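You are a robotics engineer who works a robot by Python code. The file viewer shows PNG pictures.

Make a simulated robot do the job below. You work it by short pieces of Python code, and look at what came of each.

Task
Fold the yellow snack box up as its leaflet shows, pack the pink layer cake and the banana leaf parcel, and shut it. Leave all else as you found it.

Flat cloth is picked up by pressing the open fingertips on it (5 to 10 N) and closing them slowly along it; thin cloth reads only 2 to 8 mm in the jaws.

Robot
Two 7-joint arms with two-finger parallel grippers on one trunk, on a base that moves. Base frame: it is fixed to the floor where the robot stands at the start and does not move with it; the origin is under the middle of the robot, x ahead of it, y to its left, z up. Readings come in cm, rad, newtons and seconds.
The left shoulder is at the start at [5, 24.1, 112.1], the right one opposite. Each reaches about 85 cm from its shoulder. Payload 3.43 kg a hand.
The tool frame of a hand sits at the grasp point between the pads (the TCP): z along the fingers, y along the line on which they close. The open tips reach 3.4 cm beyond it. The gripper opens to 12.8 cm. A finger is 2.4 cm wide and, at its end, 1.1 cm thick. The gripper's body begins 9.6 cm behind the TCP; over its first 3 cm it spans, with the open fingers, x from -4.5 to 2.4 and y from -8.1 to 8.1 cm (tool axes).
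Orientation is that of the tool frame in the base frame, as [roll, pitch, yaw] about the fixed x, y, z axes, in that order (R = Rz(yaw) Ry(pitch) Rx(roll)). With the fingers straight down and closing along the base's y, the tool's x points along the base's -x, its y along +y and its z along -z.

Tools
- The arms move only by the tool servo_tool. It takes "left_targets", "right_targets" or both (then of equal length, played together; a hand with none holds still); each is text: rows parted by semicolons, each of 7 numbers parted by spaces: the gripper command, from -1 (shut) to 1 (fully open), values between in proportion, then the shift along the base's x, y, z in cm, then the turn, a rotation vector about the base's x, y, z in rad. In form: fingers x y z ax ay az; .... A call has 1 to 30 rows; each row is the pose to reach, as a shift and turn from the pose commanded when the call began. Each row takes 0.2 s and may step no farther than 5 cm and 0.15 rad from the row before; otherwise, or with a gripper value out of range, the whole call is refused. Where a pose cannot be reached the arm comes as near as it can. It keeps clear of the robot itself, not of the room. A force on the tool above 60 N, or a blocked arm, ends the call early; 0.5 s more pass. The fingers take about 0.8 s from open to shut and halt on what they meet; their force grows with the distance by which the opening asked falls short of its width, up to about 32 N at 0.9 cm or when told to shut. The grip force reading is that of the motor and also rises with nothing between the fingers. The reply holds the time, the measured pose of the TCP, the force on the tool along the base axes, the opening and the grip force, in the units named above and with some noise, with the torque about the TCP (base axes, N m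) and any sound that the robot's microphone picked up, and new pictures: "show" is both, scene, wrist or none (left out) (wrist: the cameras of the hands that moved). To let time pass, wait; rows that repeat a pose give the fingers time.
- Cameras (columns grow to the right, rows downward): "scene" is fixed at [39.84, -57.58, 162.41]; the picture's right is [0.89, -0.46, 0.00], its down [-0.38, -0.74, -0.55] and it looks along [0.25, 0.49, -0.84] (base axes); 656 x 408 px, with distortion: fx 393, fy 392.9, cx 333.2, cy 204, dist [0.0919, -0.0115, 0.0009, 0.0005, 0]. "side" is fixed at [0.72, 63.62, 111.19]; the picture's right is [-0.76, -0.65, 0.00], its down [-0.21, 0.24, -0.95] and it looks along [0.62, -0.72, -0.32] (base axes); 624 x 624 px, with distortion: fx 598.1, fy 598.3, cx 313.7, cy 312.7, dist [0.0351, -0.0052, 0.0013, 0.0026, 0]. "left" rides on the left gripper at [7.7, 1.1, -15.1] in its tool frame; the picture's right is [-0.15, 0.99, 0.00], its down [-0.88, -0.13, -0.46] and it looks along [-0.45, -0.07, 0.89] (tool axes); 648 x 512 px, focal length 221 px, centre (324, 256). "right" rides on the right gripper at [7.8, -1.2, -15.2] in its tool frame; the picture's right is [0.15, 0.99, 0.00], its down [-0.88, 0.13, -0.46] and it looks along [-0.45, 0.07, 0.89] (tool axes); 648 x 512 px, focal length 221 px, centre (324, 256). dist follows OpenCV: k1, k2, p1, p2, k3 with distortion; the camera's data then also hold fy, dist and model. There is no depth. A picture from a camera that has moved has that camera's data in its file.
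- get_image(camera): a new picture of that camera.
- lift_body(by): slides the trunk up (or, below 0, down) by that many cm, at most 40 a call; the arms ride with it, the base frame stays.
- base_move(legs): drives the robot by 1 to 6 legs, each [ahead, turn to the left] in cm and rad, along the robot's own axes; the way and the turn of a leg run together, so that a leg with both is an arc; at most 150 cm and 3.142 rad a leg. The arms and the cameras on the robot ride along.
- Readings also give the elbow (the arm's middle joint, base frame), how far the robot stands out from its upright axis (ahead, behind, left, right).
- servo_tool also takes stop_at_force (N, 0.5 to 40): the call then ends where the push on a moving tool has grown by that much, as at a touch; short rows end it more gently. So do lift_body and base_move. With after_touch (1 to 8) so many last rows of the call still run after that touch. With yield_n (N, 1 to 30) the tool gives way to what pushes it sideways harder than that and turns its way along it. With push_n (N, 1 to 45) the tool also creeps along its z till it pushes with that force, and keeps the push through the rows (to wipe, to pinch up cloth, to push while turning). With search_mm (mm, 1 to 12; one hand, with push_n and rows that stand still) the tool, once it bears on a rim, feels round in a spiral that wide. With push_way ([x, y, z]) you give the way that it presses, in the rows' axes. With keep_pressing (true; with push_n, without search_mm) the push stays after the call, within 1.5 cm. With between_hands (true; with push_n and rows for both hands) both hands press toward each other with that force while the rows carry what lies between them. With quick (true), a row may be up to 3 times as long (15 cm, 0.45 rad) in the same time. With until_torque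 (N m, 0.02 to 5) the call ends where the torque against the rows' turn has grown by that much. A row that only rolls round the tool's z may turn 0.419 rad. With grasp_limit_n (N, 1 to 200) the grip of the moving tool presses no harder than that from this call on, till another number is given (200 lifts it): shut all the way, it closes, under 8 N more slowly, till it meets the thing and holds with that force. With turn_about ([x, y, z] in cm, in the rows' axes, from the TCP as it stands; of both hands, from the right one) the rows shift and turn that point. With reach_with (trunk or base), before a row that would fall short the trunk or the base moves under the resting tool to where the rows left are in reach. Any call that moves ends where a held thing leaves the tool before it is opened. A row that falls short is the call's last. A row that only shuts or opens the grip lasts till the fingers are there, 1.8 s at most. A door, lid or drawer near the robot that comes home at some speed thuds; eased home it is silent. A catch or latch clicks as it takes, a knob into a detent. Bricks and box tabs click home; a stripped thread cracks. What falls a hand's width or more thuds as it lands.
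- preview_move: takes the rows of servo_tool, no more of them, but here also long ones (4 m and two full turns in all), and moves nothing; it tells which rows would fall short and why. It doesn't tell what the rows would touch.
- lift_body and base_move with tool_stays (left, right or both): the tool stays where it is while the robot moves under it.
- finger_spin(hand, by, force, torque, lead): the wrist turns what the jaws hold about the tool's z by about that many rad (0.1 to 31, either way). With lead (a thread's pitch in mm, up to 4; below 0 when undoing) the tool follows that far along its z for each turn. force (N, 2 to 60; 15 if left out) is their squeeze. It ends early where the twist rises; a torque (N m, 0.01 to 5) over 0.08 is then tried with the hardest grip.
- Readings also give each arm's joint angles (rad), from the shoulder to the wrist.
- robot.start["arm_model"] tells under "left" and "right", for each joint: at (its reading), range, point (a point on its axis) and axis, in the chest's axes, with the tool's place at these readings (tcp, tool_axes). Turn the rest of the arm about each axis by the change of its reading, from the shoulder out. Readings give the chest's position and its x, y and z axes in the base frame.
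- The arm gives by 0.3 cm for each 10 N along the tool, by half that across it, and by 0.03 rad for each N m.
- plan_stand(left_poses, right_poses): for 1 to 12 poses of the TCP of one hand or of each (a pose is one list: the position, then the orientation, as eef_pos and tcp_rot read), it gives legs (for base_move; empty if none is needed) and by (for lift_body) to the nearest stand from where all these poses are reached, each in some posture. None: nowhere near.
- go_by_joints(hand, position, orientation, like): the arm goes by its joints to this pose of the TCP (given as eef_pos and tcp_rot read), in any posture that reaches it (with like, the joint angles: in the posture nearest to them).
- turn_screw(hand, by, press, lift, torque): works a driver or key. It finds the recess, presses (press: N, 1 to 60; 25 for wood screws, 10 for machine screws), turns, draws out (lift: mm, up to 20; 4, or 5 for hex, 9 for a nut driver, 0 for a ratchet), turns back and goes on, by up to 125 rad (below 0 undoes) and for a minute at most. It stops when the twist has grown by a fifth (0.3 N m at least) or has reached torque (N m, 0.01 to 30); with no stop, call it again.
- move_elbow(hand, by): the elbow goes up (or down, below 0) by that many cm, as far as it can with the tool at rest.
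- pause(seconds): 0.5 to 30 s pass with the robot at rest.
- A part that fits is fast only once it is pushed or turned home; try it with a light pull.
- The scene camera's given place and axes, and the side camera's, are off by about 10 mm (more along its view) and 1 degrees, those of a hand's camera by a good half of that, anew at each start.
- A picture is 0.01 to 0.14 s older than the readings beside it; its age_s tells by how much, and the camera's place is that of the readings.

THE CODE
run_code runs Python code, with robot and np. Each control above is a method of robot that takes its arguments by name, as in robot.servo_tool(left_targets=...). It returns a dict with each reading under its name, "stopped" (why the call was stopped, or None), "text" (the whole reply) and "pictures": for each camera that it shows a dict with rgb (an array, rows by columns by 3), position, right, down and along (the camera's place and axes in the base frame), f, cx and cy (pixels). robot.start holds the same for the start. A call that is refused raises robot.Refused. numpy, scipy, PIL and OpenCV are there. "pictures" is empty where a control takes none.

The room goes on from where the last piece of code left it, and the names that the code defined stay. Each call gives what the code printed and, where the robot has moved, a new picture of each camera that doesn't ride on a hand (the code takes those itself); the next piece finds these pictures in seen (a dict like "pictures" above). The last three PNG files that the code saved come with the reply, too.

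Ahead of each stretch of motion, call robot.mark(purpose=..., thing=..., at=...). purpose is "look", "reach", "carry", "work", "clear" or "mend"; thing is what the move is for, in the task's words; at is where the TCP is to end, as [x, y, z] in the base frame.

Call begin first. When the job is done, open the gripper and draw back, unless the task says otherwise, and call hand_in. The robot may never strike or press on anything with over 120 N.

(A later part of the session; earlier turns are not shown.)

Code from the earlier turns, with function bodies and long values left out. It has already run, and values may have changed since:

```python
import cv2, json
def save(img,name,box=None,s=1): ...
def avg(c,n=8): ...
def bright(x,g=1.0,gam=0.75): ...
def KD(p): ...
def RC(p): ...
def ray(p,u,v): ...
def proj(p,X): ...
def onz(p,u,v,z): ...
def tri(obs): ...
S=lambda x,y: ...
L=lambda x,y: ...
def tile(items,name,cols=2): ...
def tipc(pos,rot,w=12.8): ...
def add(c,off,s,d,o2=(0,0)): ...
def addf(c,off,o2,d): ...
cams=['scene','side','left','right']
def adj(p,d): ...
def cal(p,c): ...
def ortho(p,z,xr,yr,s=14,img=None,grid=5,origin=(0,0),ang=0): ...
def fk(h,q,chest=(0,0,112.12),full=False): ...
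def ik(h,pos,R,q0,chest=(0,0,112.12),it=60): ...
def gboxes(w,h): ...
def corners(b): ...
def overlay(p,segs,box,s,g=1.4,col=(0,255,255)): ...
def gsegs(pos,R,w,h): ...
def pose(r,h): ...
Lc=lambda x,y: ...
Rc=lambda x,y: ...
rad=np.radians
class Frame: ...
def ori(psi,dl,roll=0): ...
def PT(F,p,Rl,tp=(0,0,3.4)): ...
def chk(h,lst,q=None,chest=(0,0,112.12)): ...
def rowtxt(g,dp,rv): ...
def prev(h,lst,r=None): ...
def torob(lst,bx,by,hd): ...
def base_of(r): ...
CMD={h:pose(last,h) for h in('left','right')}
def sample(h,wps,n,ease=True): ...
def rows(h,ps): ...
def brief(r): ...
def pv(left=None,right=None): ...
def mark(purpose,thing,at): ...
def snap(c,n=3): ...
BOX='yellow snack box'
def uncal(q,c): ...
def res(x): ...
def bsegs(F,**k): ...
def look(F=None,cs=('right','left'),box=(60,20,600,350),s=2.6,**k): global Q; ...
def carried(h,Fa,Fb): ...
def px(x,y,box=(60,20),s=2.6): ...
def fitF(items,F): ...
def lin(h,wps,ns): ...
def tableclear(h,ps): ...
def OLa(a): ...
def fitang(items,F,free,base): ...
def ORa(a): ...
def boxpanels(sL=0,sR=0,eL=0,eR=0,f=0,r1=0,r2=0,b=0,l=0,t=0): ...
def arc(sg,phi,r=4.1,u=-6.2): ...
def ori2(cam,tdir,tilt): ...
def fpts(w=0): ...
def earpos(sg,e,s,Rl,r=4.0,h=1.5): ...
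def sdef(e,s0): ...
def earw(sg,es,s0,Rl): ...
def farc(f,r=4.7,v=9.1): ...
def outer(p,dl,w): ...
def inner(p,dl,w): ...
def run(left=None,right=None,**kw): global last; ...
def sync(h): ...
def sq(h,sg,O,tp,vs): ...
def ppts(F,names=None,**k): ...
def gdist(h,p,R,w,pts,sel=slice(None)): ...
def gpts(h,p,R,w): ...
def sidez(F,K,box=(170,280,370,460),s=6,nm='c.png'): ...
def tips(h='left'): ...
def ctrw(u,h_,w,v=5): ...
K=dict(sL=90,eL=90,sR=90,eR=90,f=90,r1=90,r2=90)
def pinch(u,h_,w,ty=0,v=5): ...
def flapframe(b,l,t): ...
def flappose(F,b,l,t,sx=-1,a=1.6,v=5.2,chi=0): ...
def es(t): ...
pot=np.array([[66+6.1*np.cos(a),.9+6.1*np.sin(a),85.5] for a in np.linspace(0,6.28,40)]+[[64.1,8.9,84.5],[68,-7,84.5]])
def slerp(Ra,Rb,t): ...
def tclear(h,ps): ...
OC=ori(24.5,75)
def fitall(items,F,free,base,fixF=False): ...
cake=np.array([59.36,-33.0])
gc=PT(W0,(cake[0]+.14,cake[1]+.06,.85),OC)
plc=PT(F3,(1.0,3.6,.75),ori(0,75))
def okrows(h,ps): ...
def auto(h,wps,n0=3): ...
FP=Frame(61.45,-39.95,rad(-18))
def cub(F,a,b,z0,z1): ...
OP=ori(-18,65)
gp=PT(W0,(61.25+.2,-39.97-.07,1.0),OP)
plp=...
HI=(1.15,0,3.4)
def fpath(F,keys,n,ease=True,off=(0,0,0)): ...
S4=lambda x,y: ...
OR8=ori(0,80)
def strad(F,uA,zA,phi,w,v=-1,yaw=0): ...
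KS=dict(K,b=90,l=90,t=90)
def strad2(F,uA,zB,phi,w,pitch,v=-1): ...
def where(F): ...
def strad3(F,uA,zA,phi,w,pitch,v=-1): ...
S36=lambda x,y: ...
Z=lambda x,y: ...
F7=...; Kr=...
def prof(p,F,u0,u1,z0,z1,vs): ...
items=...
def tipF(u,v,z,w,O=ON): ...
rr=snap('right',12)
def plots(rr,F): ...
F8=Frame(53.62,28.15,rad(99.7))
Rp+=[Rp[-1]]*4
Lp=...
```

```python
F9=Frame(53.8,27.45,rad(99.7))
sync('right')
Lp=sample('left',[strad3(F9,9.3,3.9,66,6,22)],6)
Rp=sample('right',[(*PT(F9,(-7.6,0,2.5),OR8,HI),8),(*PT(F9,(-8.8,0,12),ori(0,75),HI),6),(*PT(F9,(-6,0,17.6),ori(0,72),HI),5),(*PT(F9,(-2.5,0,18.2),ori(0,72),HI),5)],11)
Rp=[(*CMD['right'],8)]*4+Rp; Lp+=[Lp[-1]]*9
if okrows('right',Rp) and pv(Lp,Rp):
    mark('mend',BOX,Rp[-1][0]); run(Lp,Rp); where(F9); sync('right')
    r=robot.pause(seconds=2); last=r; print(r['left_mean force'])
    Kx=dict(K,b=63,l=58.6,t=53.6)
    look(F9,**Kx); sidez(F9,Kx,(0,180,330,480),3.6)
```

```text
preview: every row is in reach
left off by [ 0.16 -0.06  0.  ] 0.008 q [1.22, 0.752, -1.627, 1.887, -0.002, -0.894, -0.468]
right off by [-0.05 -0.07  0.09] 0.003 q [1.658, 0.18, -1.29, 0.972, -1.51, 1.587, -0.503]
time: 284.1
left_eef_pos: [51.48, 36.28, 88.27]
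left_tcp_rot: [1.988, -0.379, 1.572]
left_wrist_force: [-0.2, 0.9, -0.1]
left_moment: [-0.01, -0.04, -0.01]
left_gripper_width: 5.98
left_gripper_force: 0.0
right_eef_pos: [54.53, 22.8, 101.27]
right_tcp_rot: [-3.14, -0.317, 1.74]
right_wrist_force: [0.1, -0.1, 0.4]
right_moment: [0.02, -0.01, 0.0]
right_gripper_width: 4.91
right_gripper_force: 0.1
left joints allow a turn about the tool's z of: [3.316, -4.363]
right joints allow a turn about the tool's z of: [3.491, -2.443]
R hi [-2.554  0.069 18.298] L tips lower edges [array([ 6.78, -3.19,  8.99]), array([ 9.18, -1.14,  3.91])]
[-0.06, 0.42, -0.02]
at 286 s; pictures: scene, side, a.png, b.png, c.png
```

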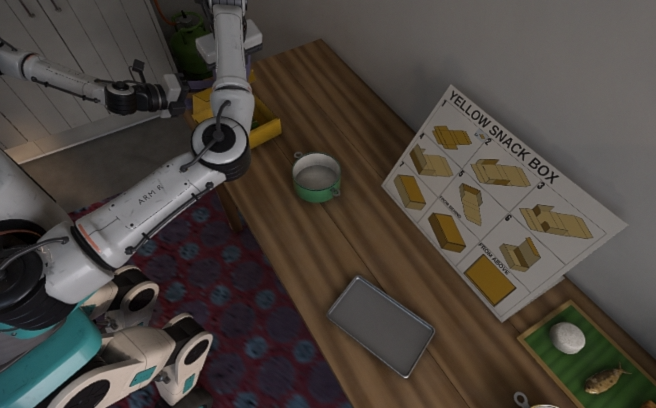

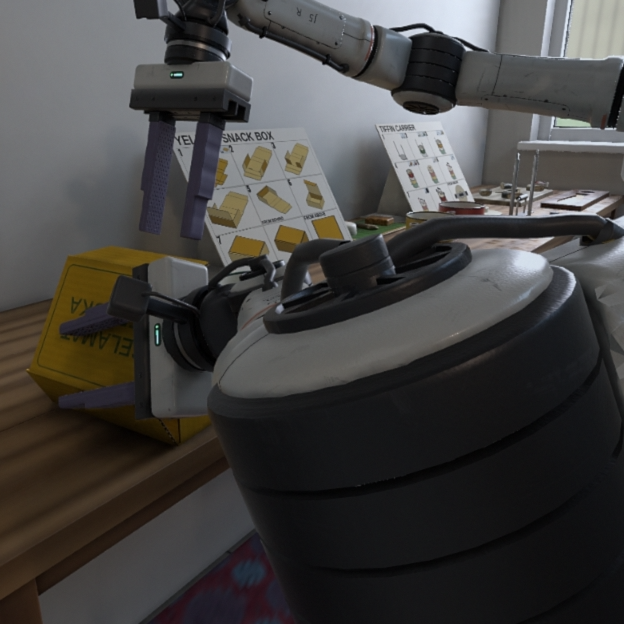

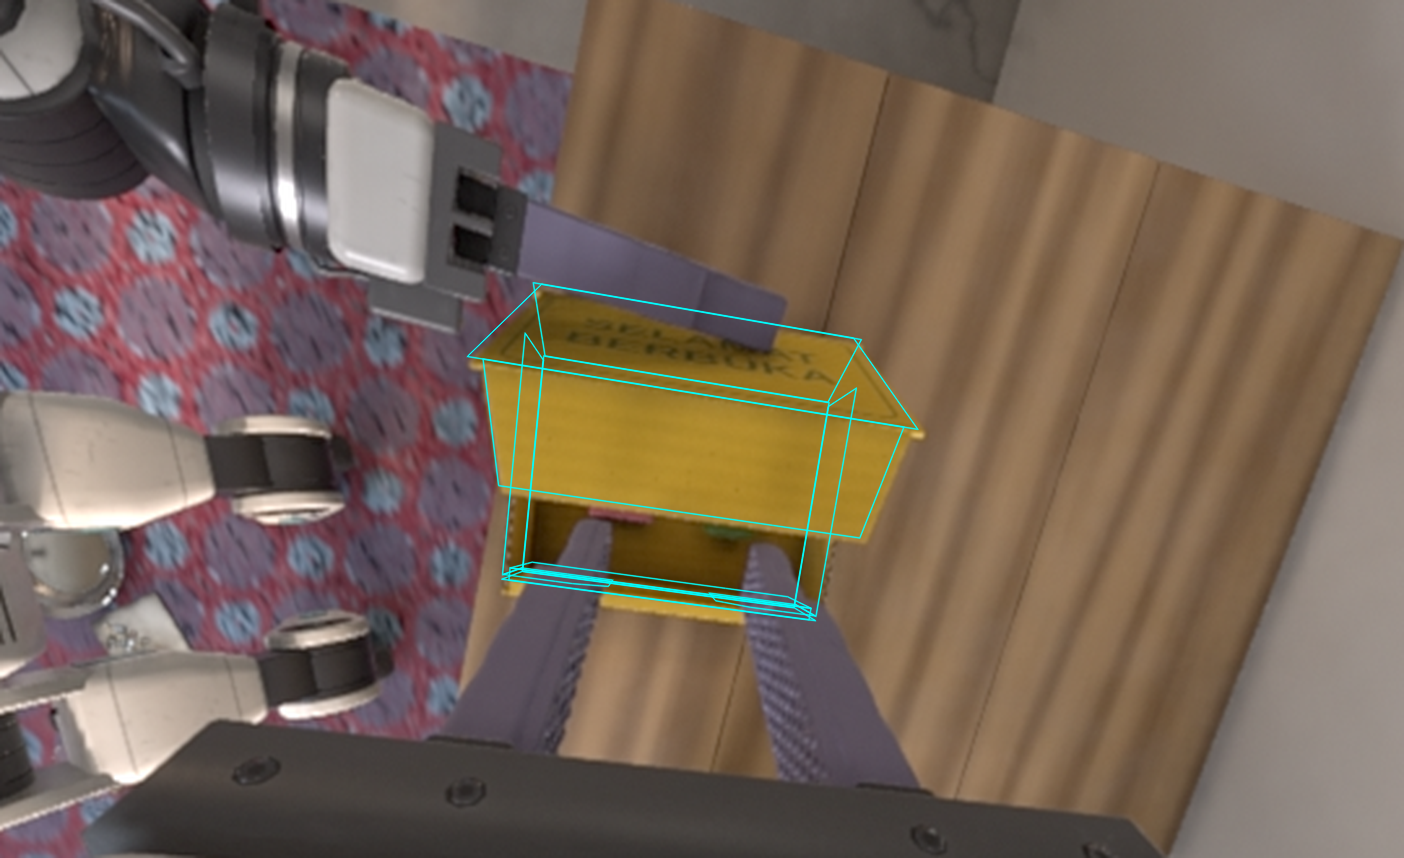

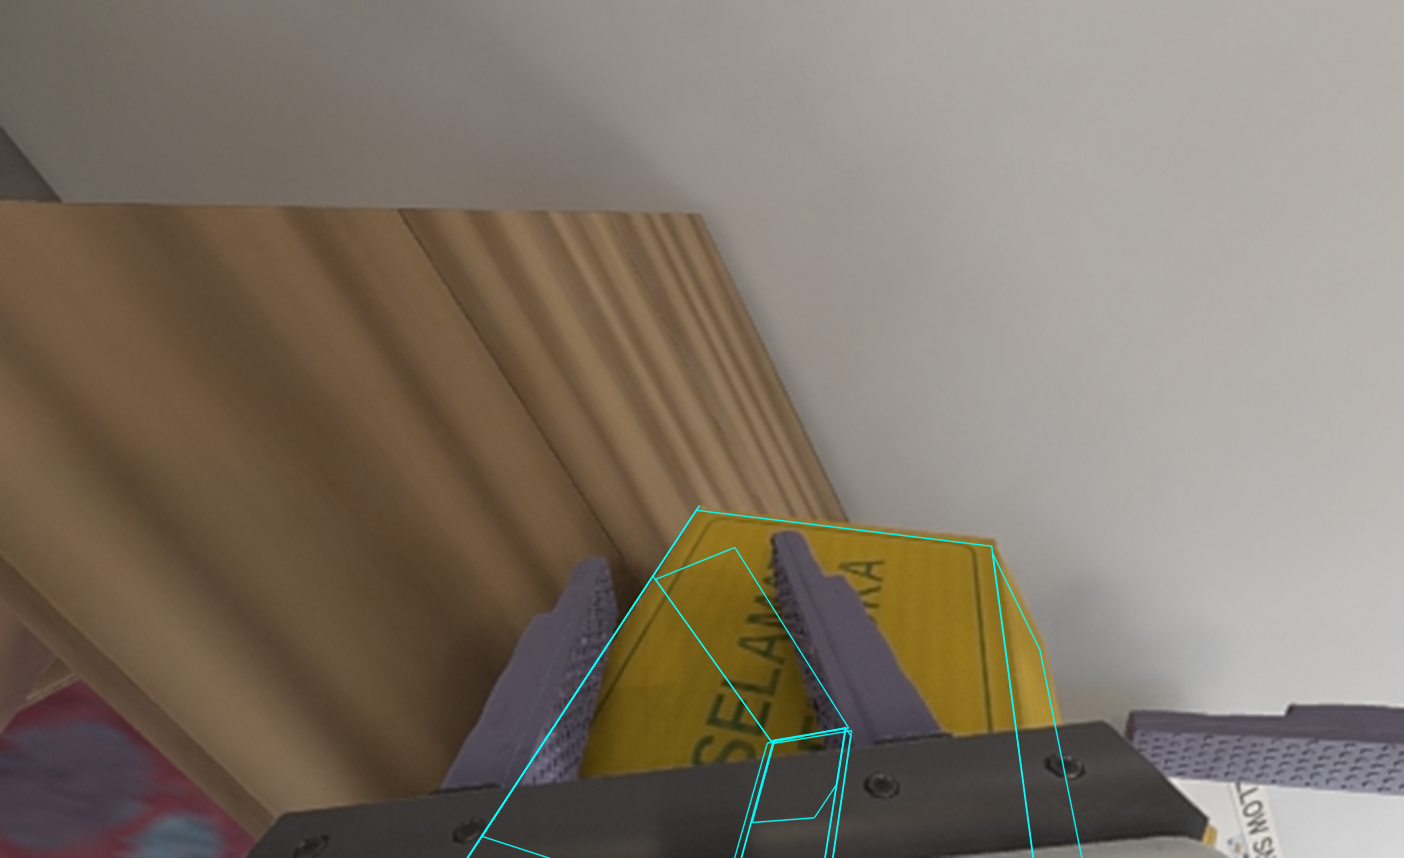

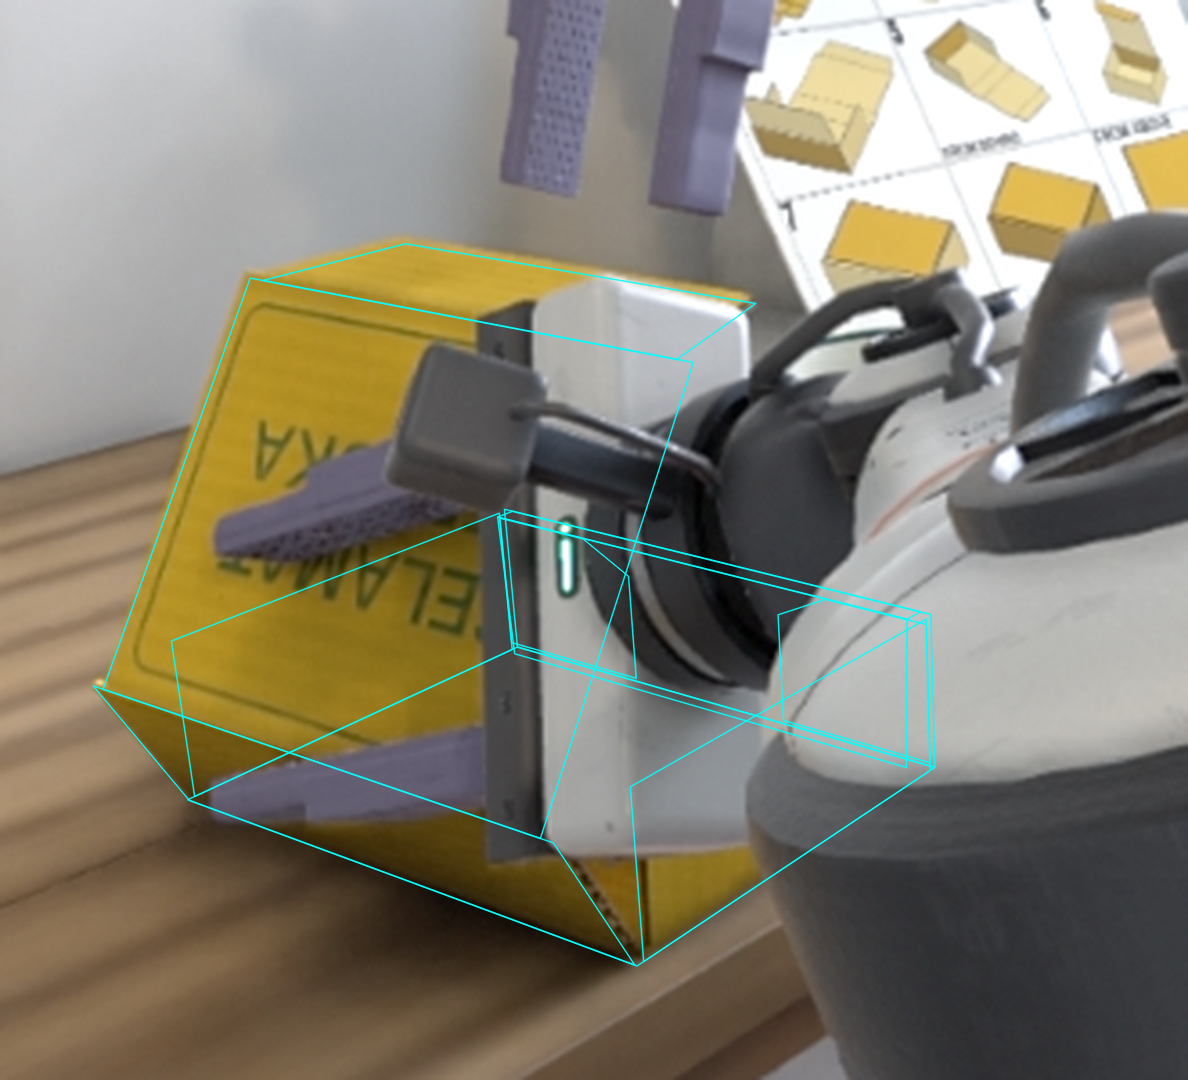

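```python
import inspect
F10=Frame(54.2,27.1,rad(101)) if abs(F9.th)<7 else Frame(54.2,27.1,101)
print(F9.o,F9.th,F10.o,F10.th)
Kn=dict(K,b=63,l=58.6,t=53.6)
look(F10,**Kn); sidez(F10,Kn,(0,180,330,480),3.6)
```

```text
[53.8  27.45 80.1 ] 1.7400932642383466 [54.2 27.1 80.1] 1.7627825445142729
at 286 s; pictures: a.png, b.png, c.png
```

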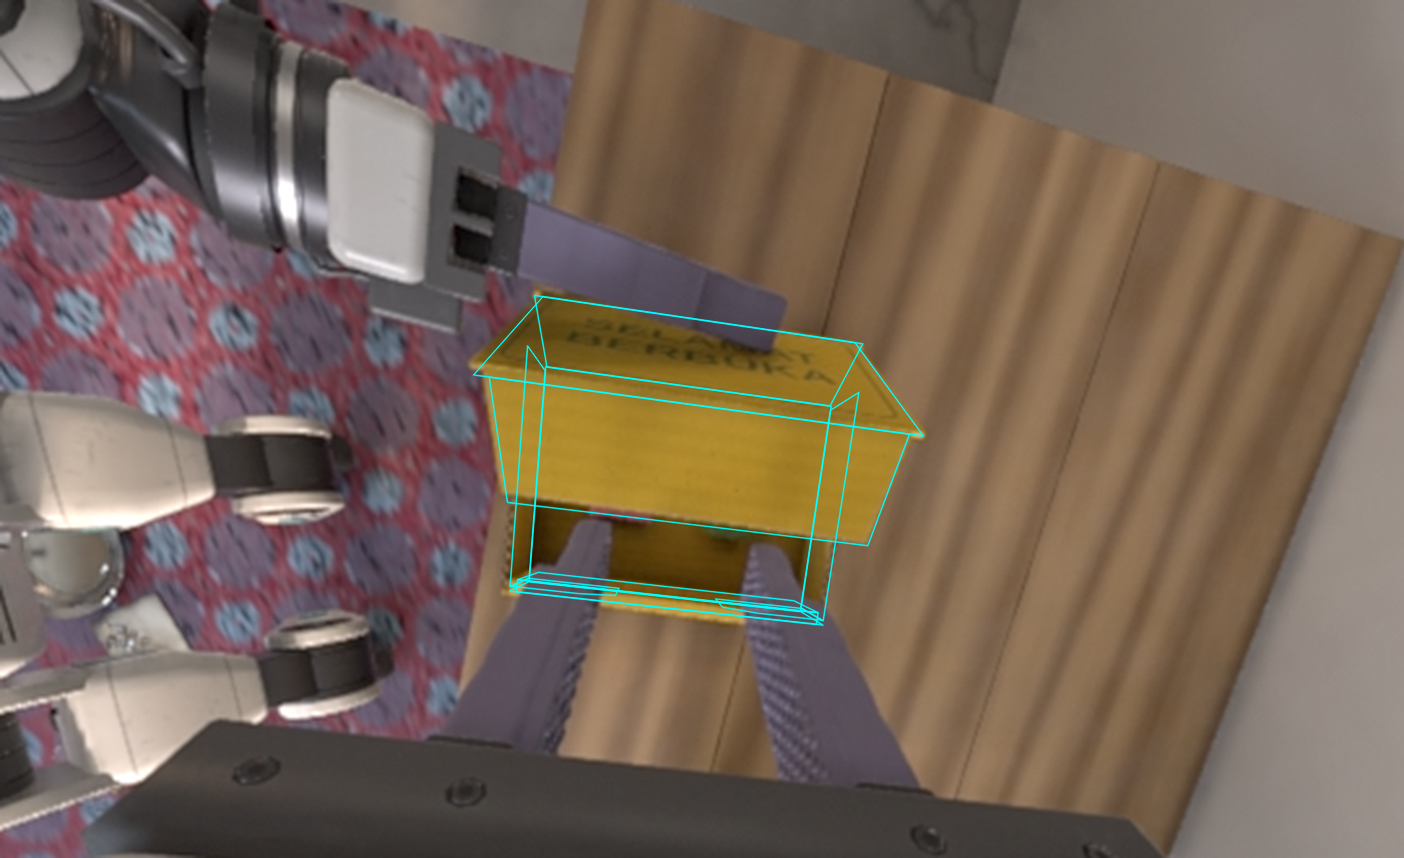

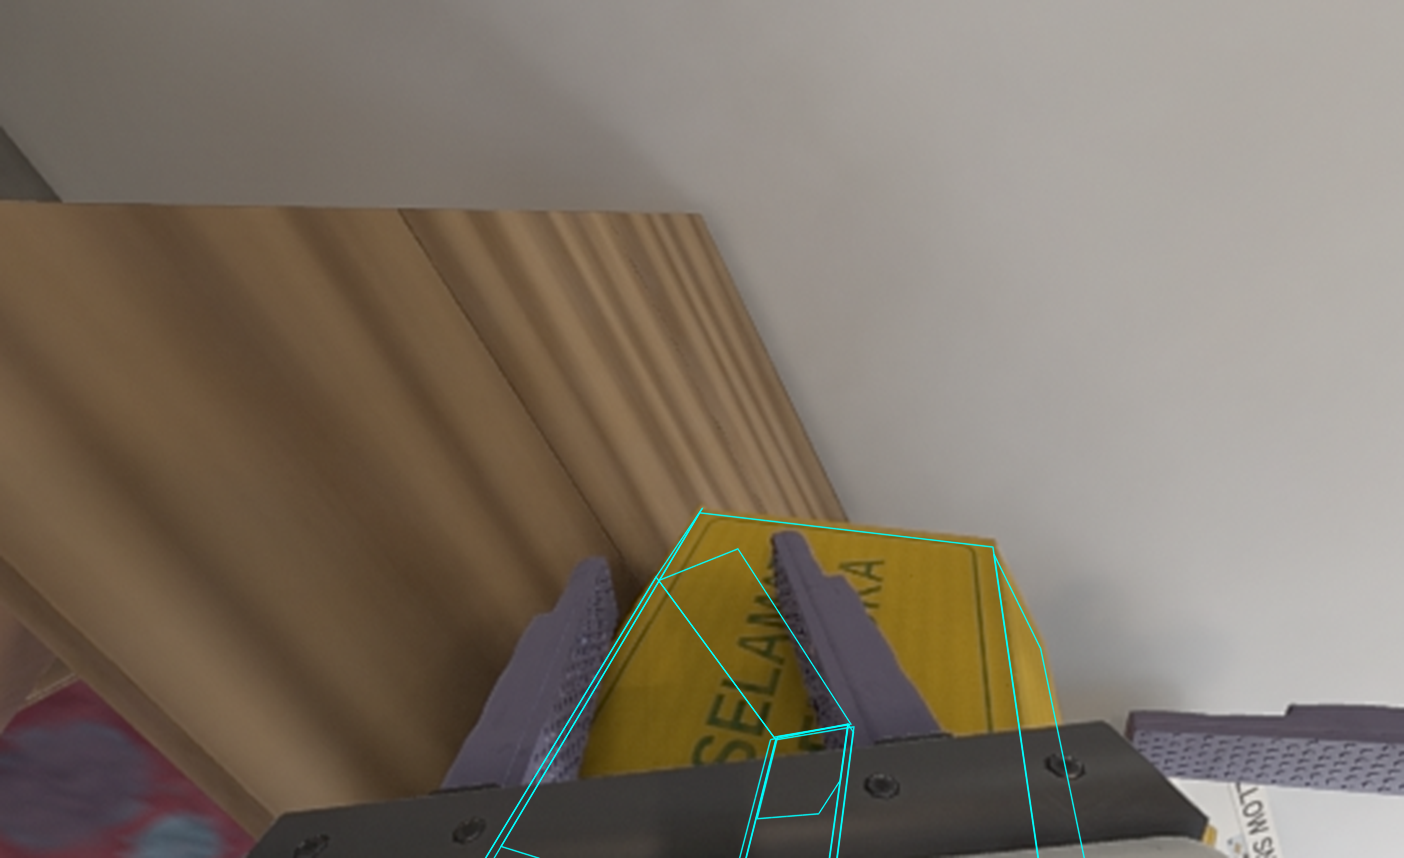

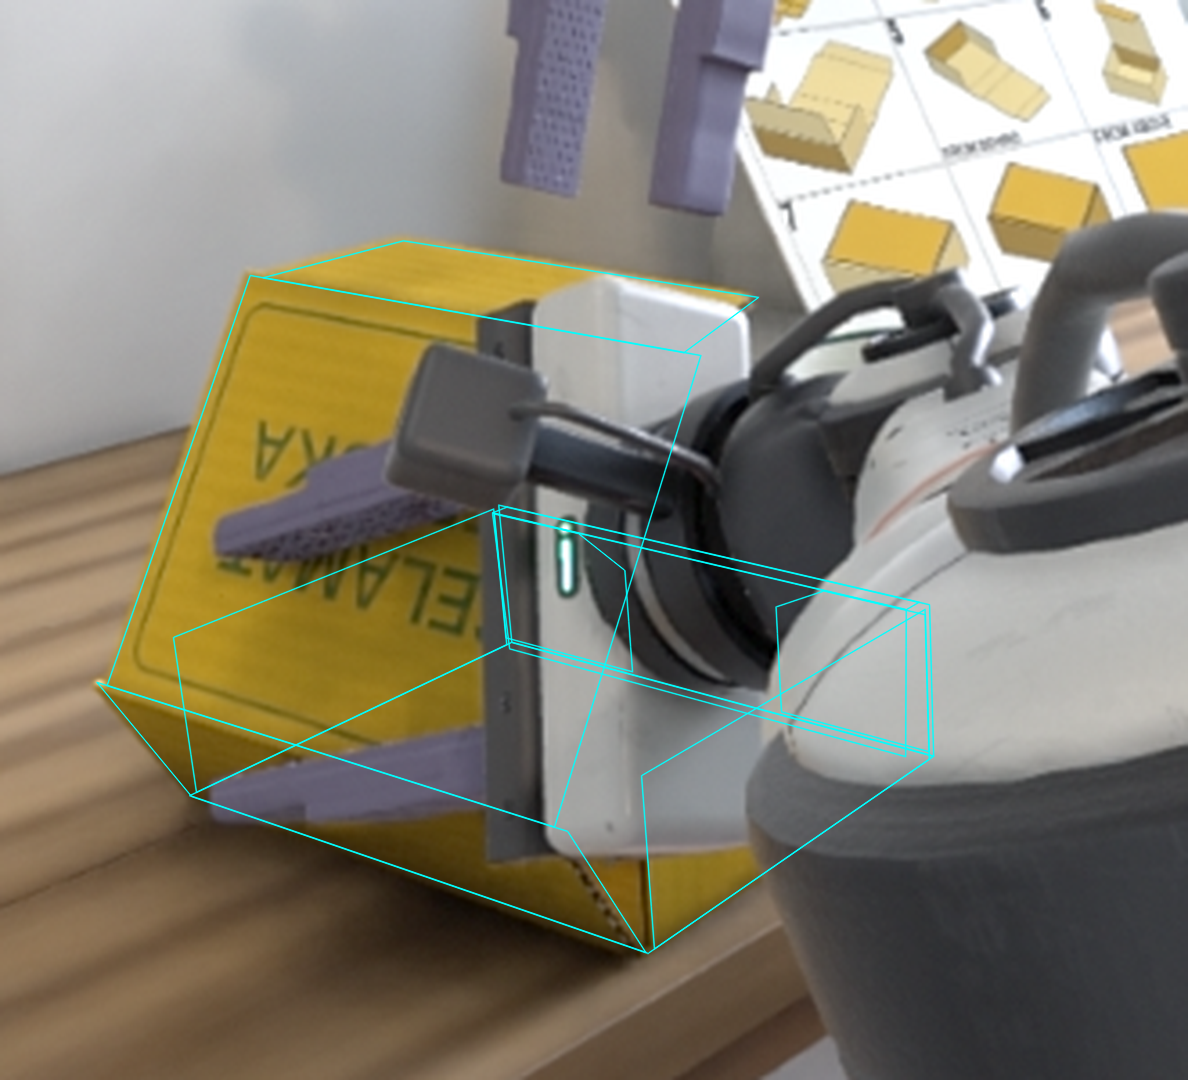

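```python
import cv2
from PIL import Image
def avg(c,n=12):
    ims=[robot.get_image(camera=c)['pictures'][c]['rgb'].astype(float) for _ in range(n)]
    return np.mean(ims,0)
sc=avg('scene',8); sd=avg('side',8)
Image.fromarray(np.clip(sc,0,255).astype('uint8')).resize((1312,816),Image.LANCZOS).save('a.png')
Image.fromarray(np.clip(sd,0,255).astype('uint8')).crop((150,90,390,290)).resize((1440,1200),Image.LANCZOS).save('b.png')
import os; print(os.listdir('.'))
```

```text
['leaf2.png', 'now.json', '.link', 'r.png', 'leaf.png', '.new', 'a.png', '.mark', 'c.png', 'blank.png', '.shown', 'l.png', 'z.png', 'printed.txt', 'pics', 'b.png']
at 286 s; pictures: a.png, b.png
```

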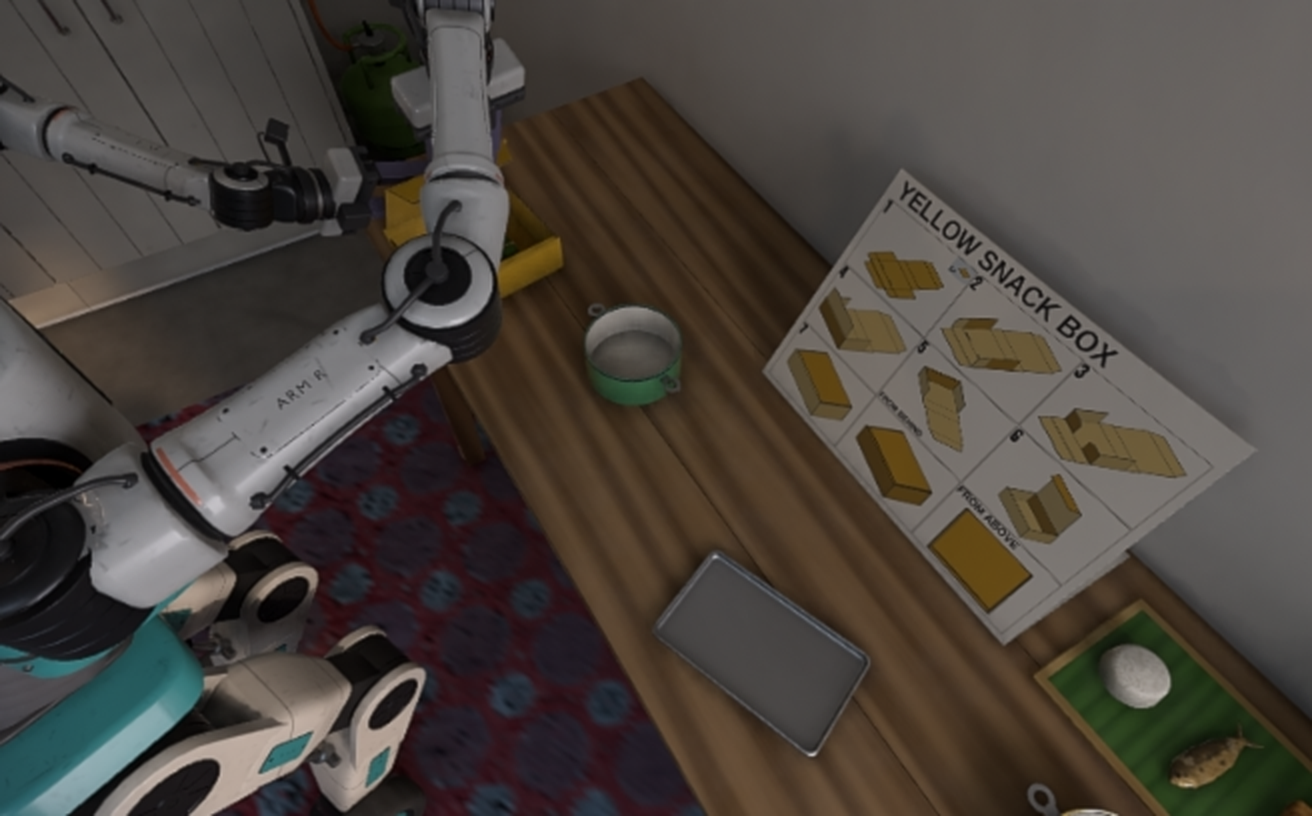

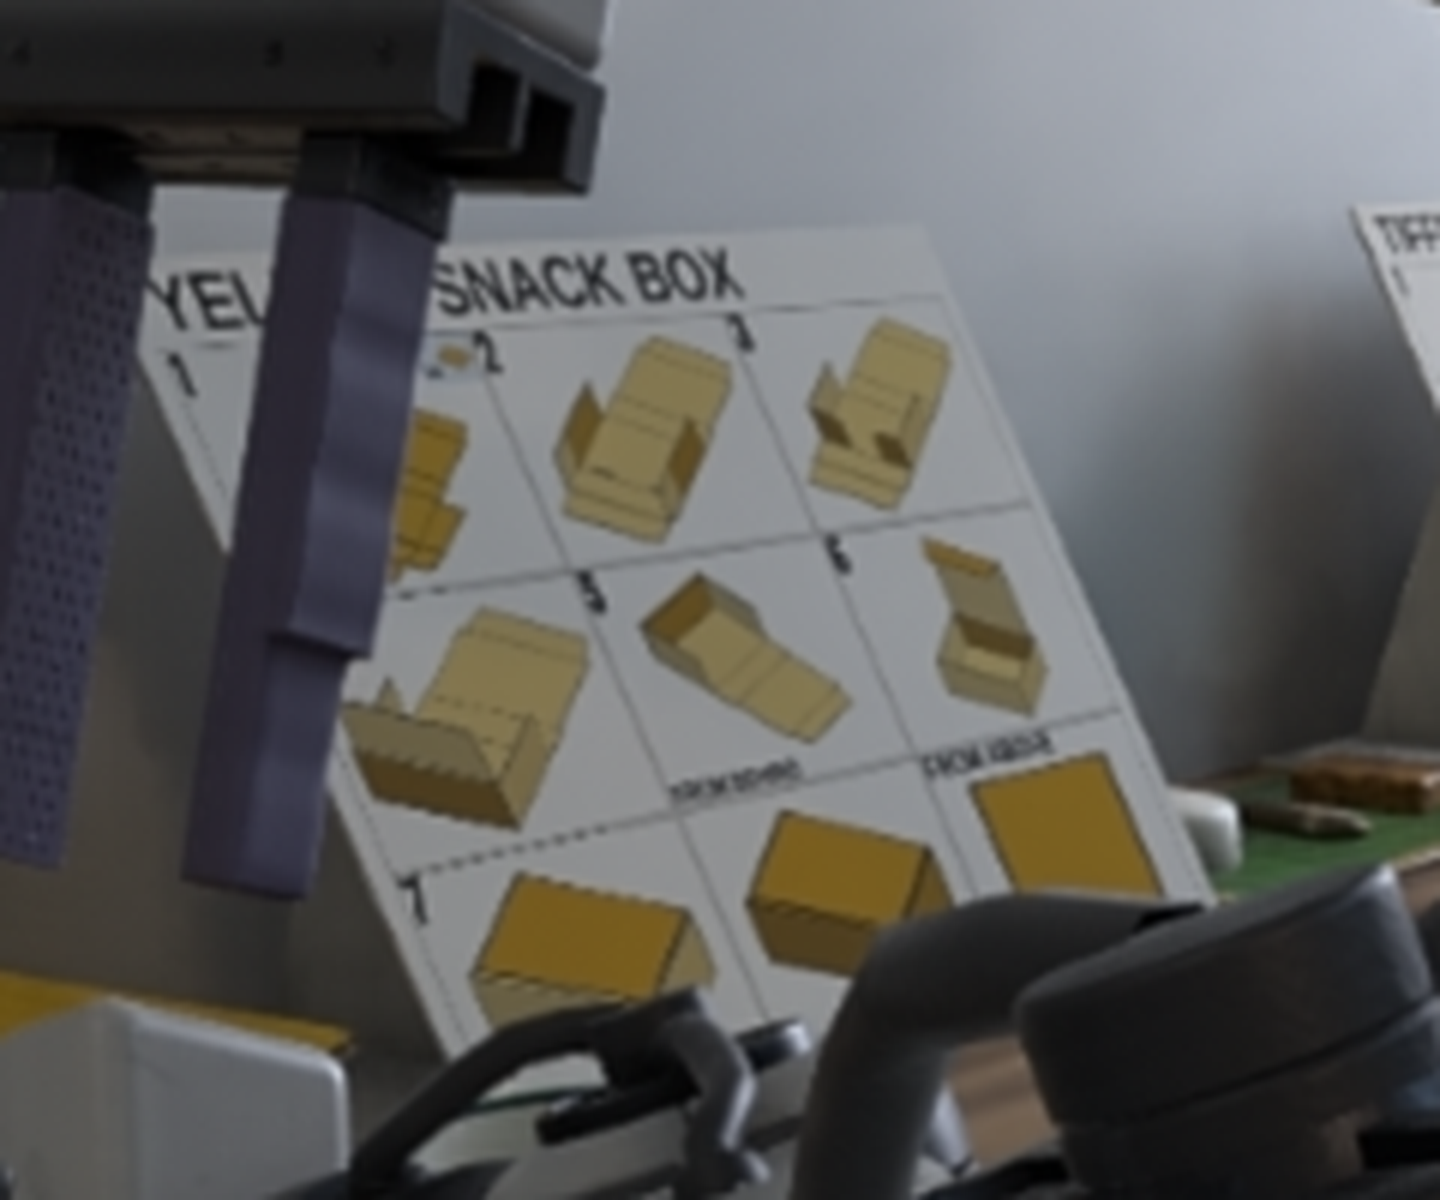

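```python
g=globals()
names=[n for n in g if not n.startswith('_')]
print([n for n in names if callable(g[n])])
for n in names:
    v=g[n]
    if isinstance(v,(int,float,np.floating)) or (isinstance(v,(np.ndarray,tuple)) and np.size(np.array(v,dtype=object))<=9 and not any(isinstance(x,(np.ndarray,dict,list)) for x in (v if isinstance(v,tuple) else []))):
        print(n,np.round(v,2).tolist() if isinstance(v,np.ndarray) and v.dtype!=object else v,end=' | ')
print()
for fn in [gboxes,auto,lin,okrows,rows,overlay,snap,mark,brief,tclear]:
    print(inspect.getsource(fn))
```

```text
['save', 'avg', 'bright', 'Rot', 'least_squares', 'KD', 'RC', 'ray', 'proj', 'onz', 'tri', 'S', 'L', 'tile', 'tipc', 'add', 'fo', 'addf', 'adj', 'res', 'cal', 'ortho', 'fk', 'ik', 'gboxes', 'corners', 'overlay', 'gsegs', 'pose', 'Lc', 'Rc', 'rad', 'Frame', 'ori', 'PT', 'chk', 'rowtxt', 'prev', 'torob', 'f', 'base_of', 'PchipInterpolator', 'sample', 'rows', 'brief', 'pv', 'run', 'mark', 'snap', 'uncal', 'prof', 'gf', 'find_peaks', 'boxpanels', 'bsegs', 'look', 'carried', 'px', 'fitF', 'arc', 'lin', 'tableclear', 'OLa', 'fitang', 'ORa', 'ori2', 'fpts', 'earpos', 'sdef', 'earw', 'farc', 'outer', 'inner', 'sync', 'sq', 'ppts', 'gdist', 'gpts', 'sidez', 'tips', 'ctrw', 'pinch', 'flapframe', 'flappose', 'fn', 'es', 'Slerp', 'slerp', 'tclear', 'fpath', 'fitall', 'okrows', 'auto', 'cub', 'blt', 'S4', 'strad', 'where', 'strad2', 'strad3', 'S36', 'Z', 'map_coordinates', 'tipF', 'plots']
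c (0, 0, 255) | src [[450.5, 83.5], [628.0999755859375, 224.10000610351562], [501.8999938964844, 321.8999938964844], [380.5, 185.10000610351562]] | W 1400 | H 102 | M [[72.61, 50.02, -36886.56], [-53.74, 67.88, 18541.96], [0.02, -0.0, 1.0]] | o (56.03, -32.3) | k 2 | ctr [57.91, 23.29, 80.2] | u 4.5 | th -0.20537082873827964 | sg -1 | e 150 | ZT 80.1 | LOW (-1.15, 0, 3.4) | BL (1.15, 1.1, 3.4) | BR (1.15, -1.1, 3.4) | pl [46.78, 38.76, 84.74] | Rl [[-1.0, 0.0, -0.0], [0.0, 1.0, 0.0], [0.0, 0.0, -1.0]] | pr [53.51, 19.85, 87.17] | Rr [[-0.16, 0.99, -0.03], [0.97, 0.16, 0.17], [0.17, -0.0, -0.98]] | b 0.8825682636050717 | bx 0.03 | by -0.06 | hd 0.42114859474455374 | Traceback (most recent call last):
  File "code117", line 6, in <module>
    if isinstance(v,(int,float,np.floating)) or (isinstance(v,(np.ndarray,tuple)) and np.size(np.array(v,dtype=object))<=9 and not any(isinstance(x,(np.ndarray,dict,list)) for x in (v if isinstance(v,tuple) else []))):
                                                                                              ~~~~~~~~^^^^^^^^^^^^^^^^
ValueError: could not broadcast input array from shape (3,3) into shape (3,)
at 286 s; pictures: none, as the robot has not moved
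```

```python
def avg(c,n=3):
    ps=[robot.get_image(camera=c)['pictures'][c] for _ in range(n)]
    p=dict(ps[-1]); p['rgb']=np.mean([np.array(q['rgb'],float) for q in ps],0)
    for k in('position','right','down','along'): p[k]=np.mean([np.array(q[k],float) for q in ps],0)
    return p
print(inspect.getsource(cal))
print('cake',cake if not isinstance(cake,Frame) else (cake.o,cake.th)); print('FP',FP.o,FP.th)
print(OC,OP); print(gc,plc,gp,plp)
import linecache,re
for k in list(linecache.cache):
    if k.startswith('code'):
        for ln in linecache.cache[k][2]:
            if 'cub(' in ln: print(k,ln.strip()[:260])
p=snap('right',6); save(overlay(p,[],(220,170,420,290),7,1.6),'a.png')
```

```text
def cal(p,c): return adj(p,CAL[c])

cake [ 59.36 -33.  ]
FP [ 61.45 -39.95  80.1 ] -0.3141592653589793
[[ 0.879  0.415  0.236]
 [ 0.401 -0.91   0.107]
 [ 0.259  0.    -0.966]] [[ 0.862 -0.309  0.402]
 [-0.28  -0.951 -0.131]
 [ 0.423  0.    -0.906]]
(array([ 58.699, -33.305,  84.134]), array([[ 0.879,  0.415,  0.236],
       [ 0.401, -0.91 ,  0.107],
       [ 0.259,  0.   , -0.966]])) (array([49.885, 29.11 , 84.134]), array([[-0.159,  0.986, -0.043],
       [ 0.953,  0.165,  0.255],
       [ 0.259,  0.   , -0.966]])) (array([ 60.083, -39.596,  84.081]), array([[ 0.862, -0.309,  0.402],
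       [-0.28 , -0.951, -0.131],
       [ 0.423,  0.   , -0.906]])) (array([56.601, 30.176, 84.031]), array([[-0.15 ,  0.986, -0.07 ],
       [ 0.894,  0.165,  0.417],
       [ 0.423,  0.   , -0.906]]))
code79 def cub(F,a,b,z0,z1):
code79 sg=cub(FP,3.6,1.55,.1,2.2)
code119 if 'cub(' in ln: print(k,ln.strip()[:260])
at 286 s; pictures: a.png
```

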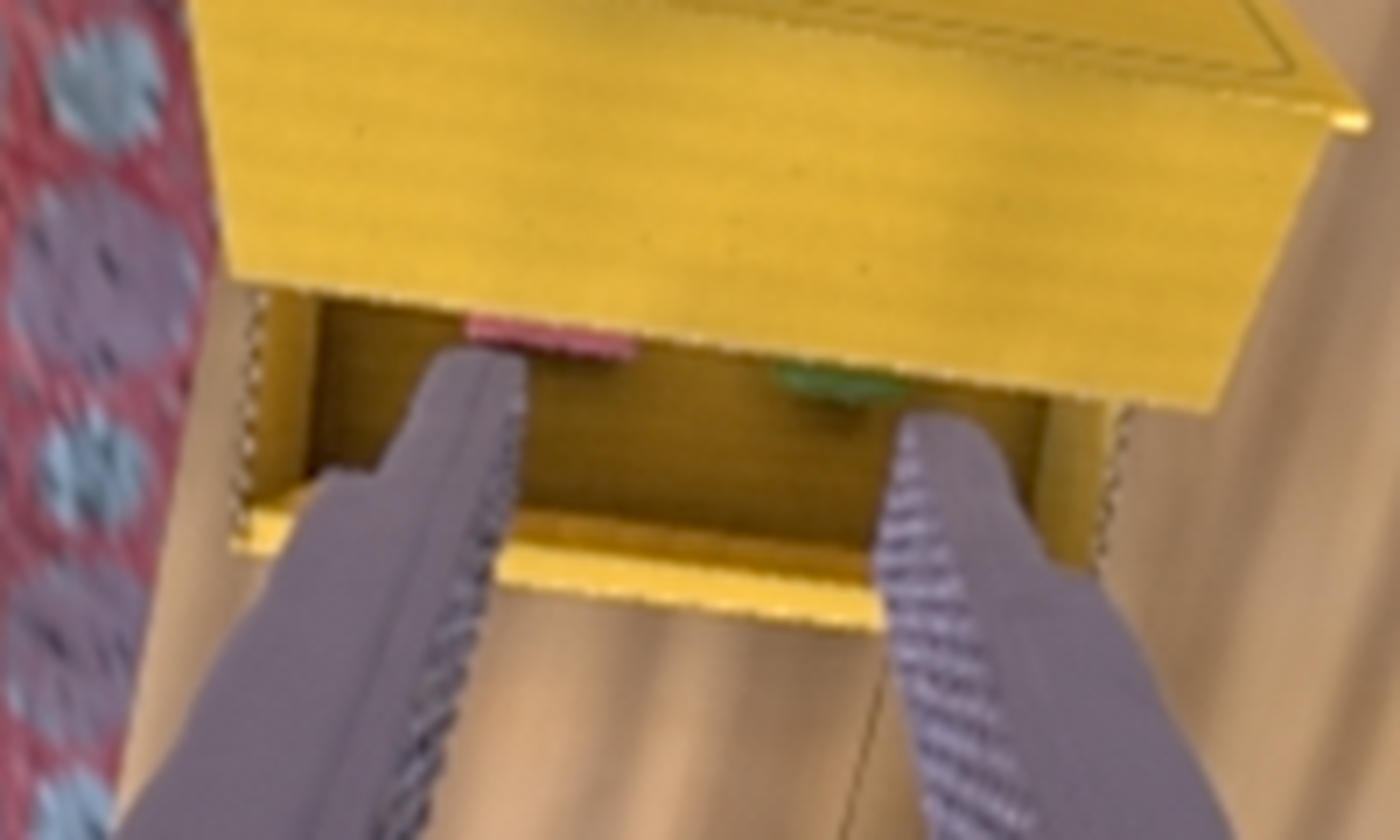

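```python
Q={c:snap(c) for c in cams}
F10,Kn=fitall([('right',(503,592),'front',2),('right',(822,624),'front',3),('right',(468,366),'lid',2),('right',(924,436),'lid',3),('right',(502,492),'flap',2),('right',(864,540),'flap',3),('side',S36(648,955),'floor',2),('side',S36(95,683),'back',3),('side',S36(246,272),'lid',3)],F10,['b','l','t'],Kn)
pl,Rl_=CMD['left']
O75=ori(0,75)
wp=[(*PT(F10,(-4.2,1.5,13),O75),5.6),(*PT(F10,(-3.0,3.3,7.2),O75),6)]
Rp=sample('right',wp,8); Lp=sample('left',[(pl+F10.R@[1.8,0,0],Rl_,6)],4); Lp+=[Lp[-1]]*4
Kr=dict(K,b=50.6,l=58.6,t=53.6)
bp=ppts(F10,**Kr); bq=ppts(F10,**Kn)
print([float(gdist('right',*b,bp).min()) for b in Rp],[float(gdist('right',*b,bq).min()) for b in Rp],min(gdist('right',*b,pot).min() for b in Rp))
print(gdist('right',*PT(F10,(1,3.6,.85),O75),6,bp),gdist('right',*PT(F10,(-2.5,3.6,.85),O75),6,bp),tclear('left',Lp))
if pv(Lp,Rp):
    mark('mend','pink layer cake',wp[-1][0]); run(Lp,Rp)
    look(F10,cs=('right',),**Kr); save(overlay(snap('right',8),[],(220,140,440,300),6,1.6),'b.png')
```

```text
[54.056 27.095 80.1  ] 100.5 {'b': np.float64(62.6), 'l': np.float64(58.1), 't': np.float64(54.2)} res [ 1.2 -1.2 -1.   0.6  0.8 -0.2 -0.7 -1.8  0.4  0.8  0.6  0.4 -0.   0.3  1.2  0.   0.7  0.6]
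[4.1, 4.7, 5.4, 5.8, 5.3, 3.9, 3.0, 2.5] [1.4, 1.0, 1.7, 2.1, 2.3, 2.4, 2.4, 2.3] 16.4
[0.6 0.9 0.6 4.4 2.6 1.5 1.6 5.5] [0.6 0.9 0.7 1.  6.  5.  2.4 7.3] 3.07
preview: every row is in reach
left off by [-0.07 -0.28 -0.16] 0.008 q [1.218, 0.798, -1.623, 1.883, 0.0, -0.846, -0.471]
right off by [ 0.27 -0.01 -0.03] 0.007 q [1.489, 0.227, -1.382, 1.173, -1.606, 1.449, -0.405]
time: 288.3
left_eef_pos: [50.93, 37.83, 88.11]
left_tcp_rot: [1.988, -0.379, 1.572]
left_wrist_force: [-0.2, -0.4, -1.0]
left_moment: [0.02, 0.02, 0.01]
left_gripper_width: 5.99
left_gripper_force: 0.0
right_eef_pos: [51.79, 22.67, 90.55]
right_tcp_rot: [3.141, -0.268, 1.757]
right_wrist_force: [0.6, 0.3, 0.6]
right_moment: [0.0, 0.01, 0.0]
right_gripper_width: 6.0
right_gripper_force: 0.0
left joints allow a turn about the tool's z of: [3.316, -4.538]
right joints allow a turn about the tool's z of: [3.316, -2.443]
at 288 s; pictures: scene, side, a.png, b.png
```

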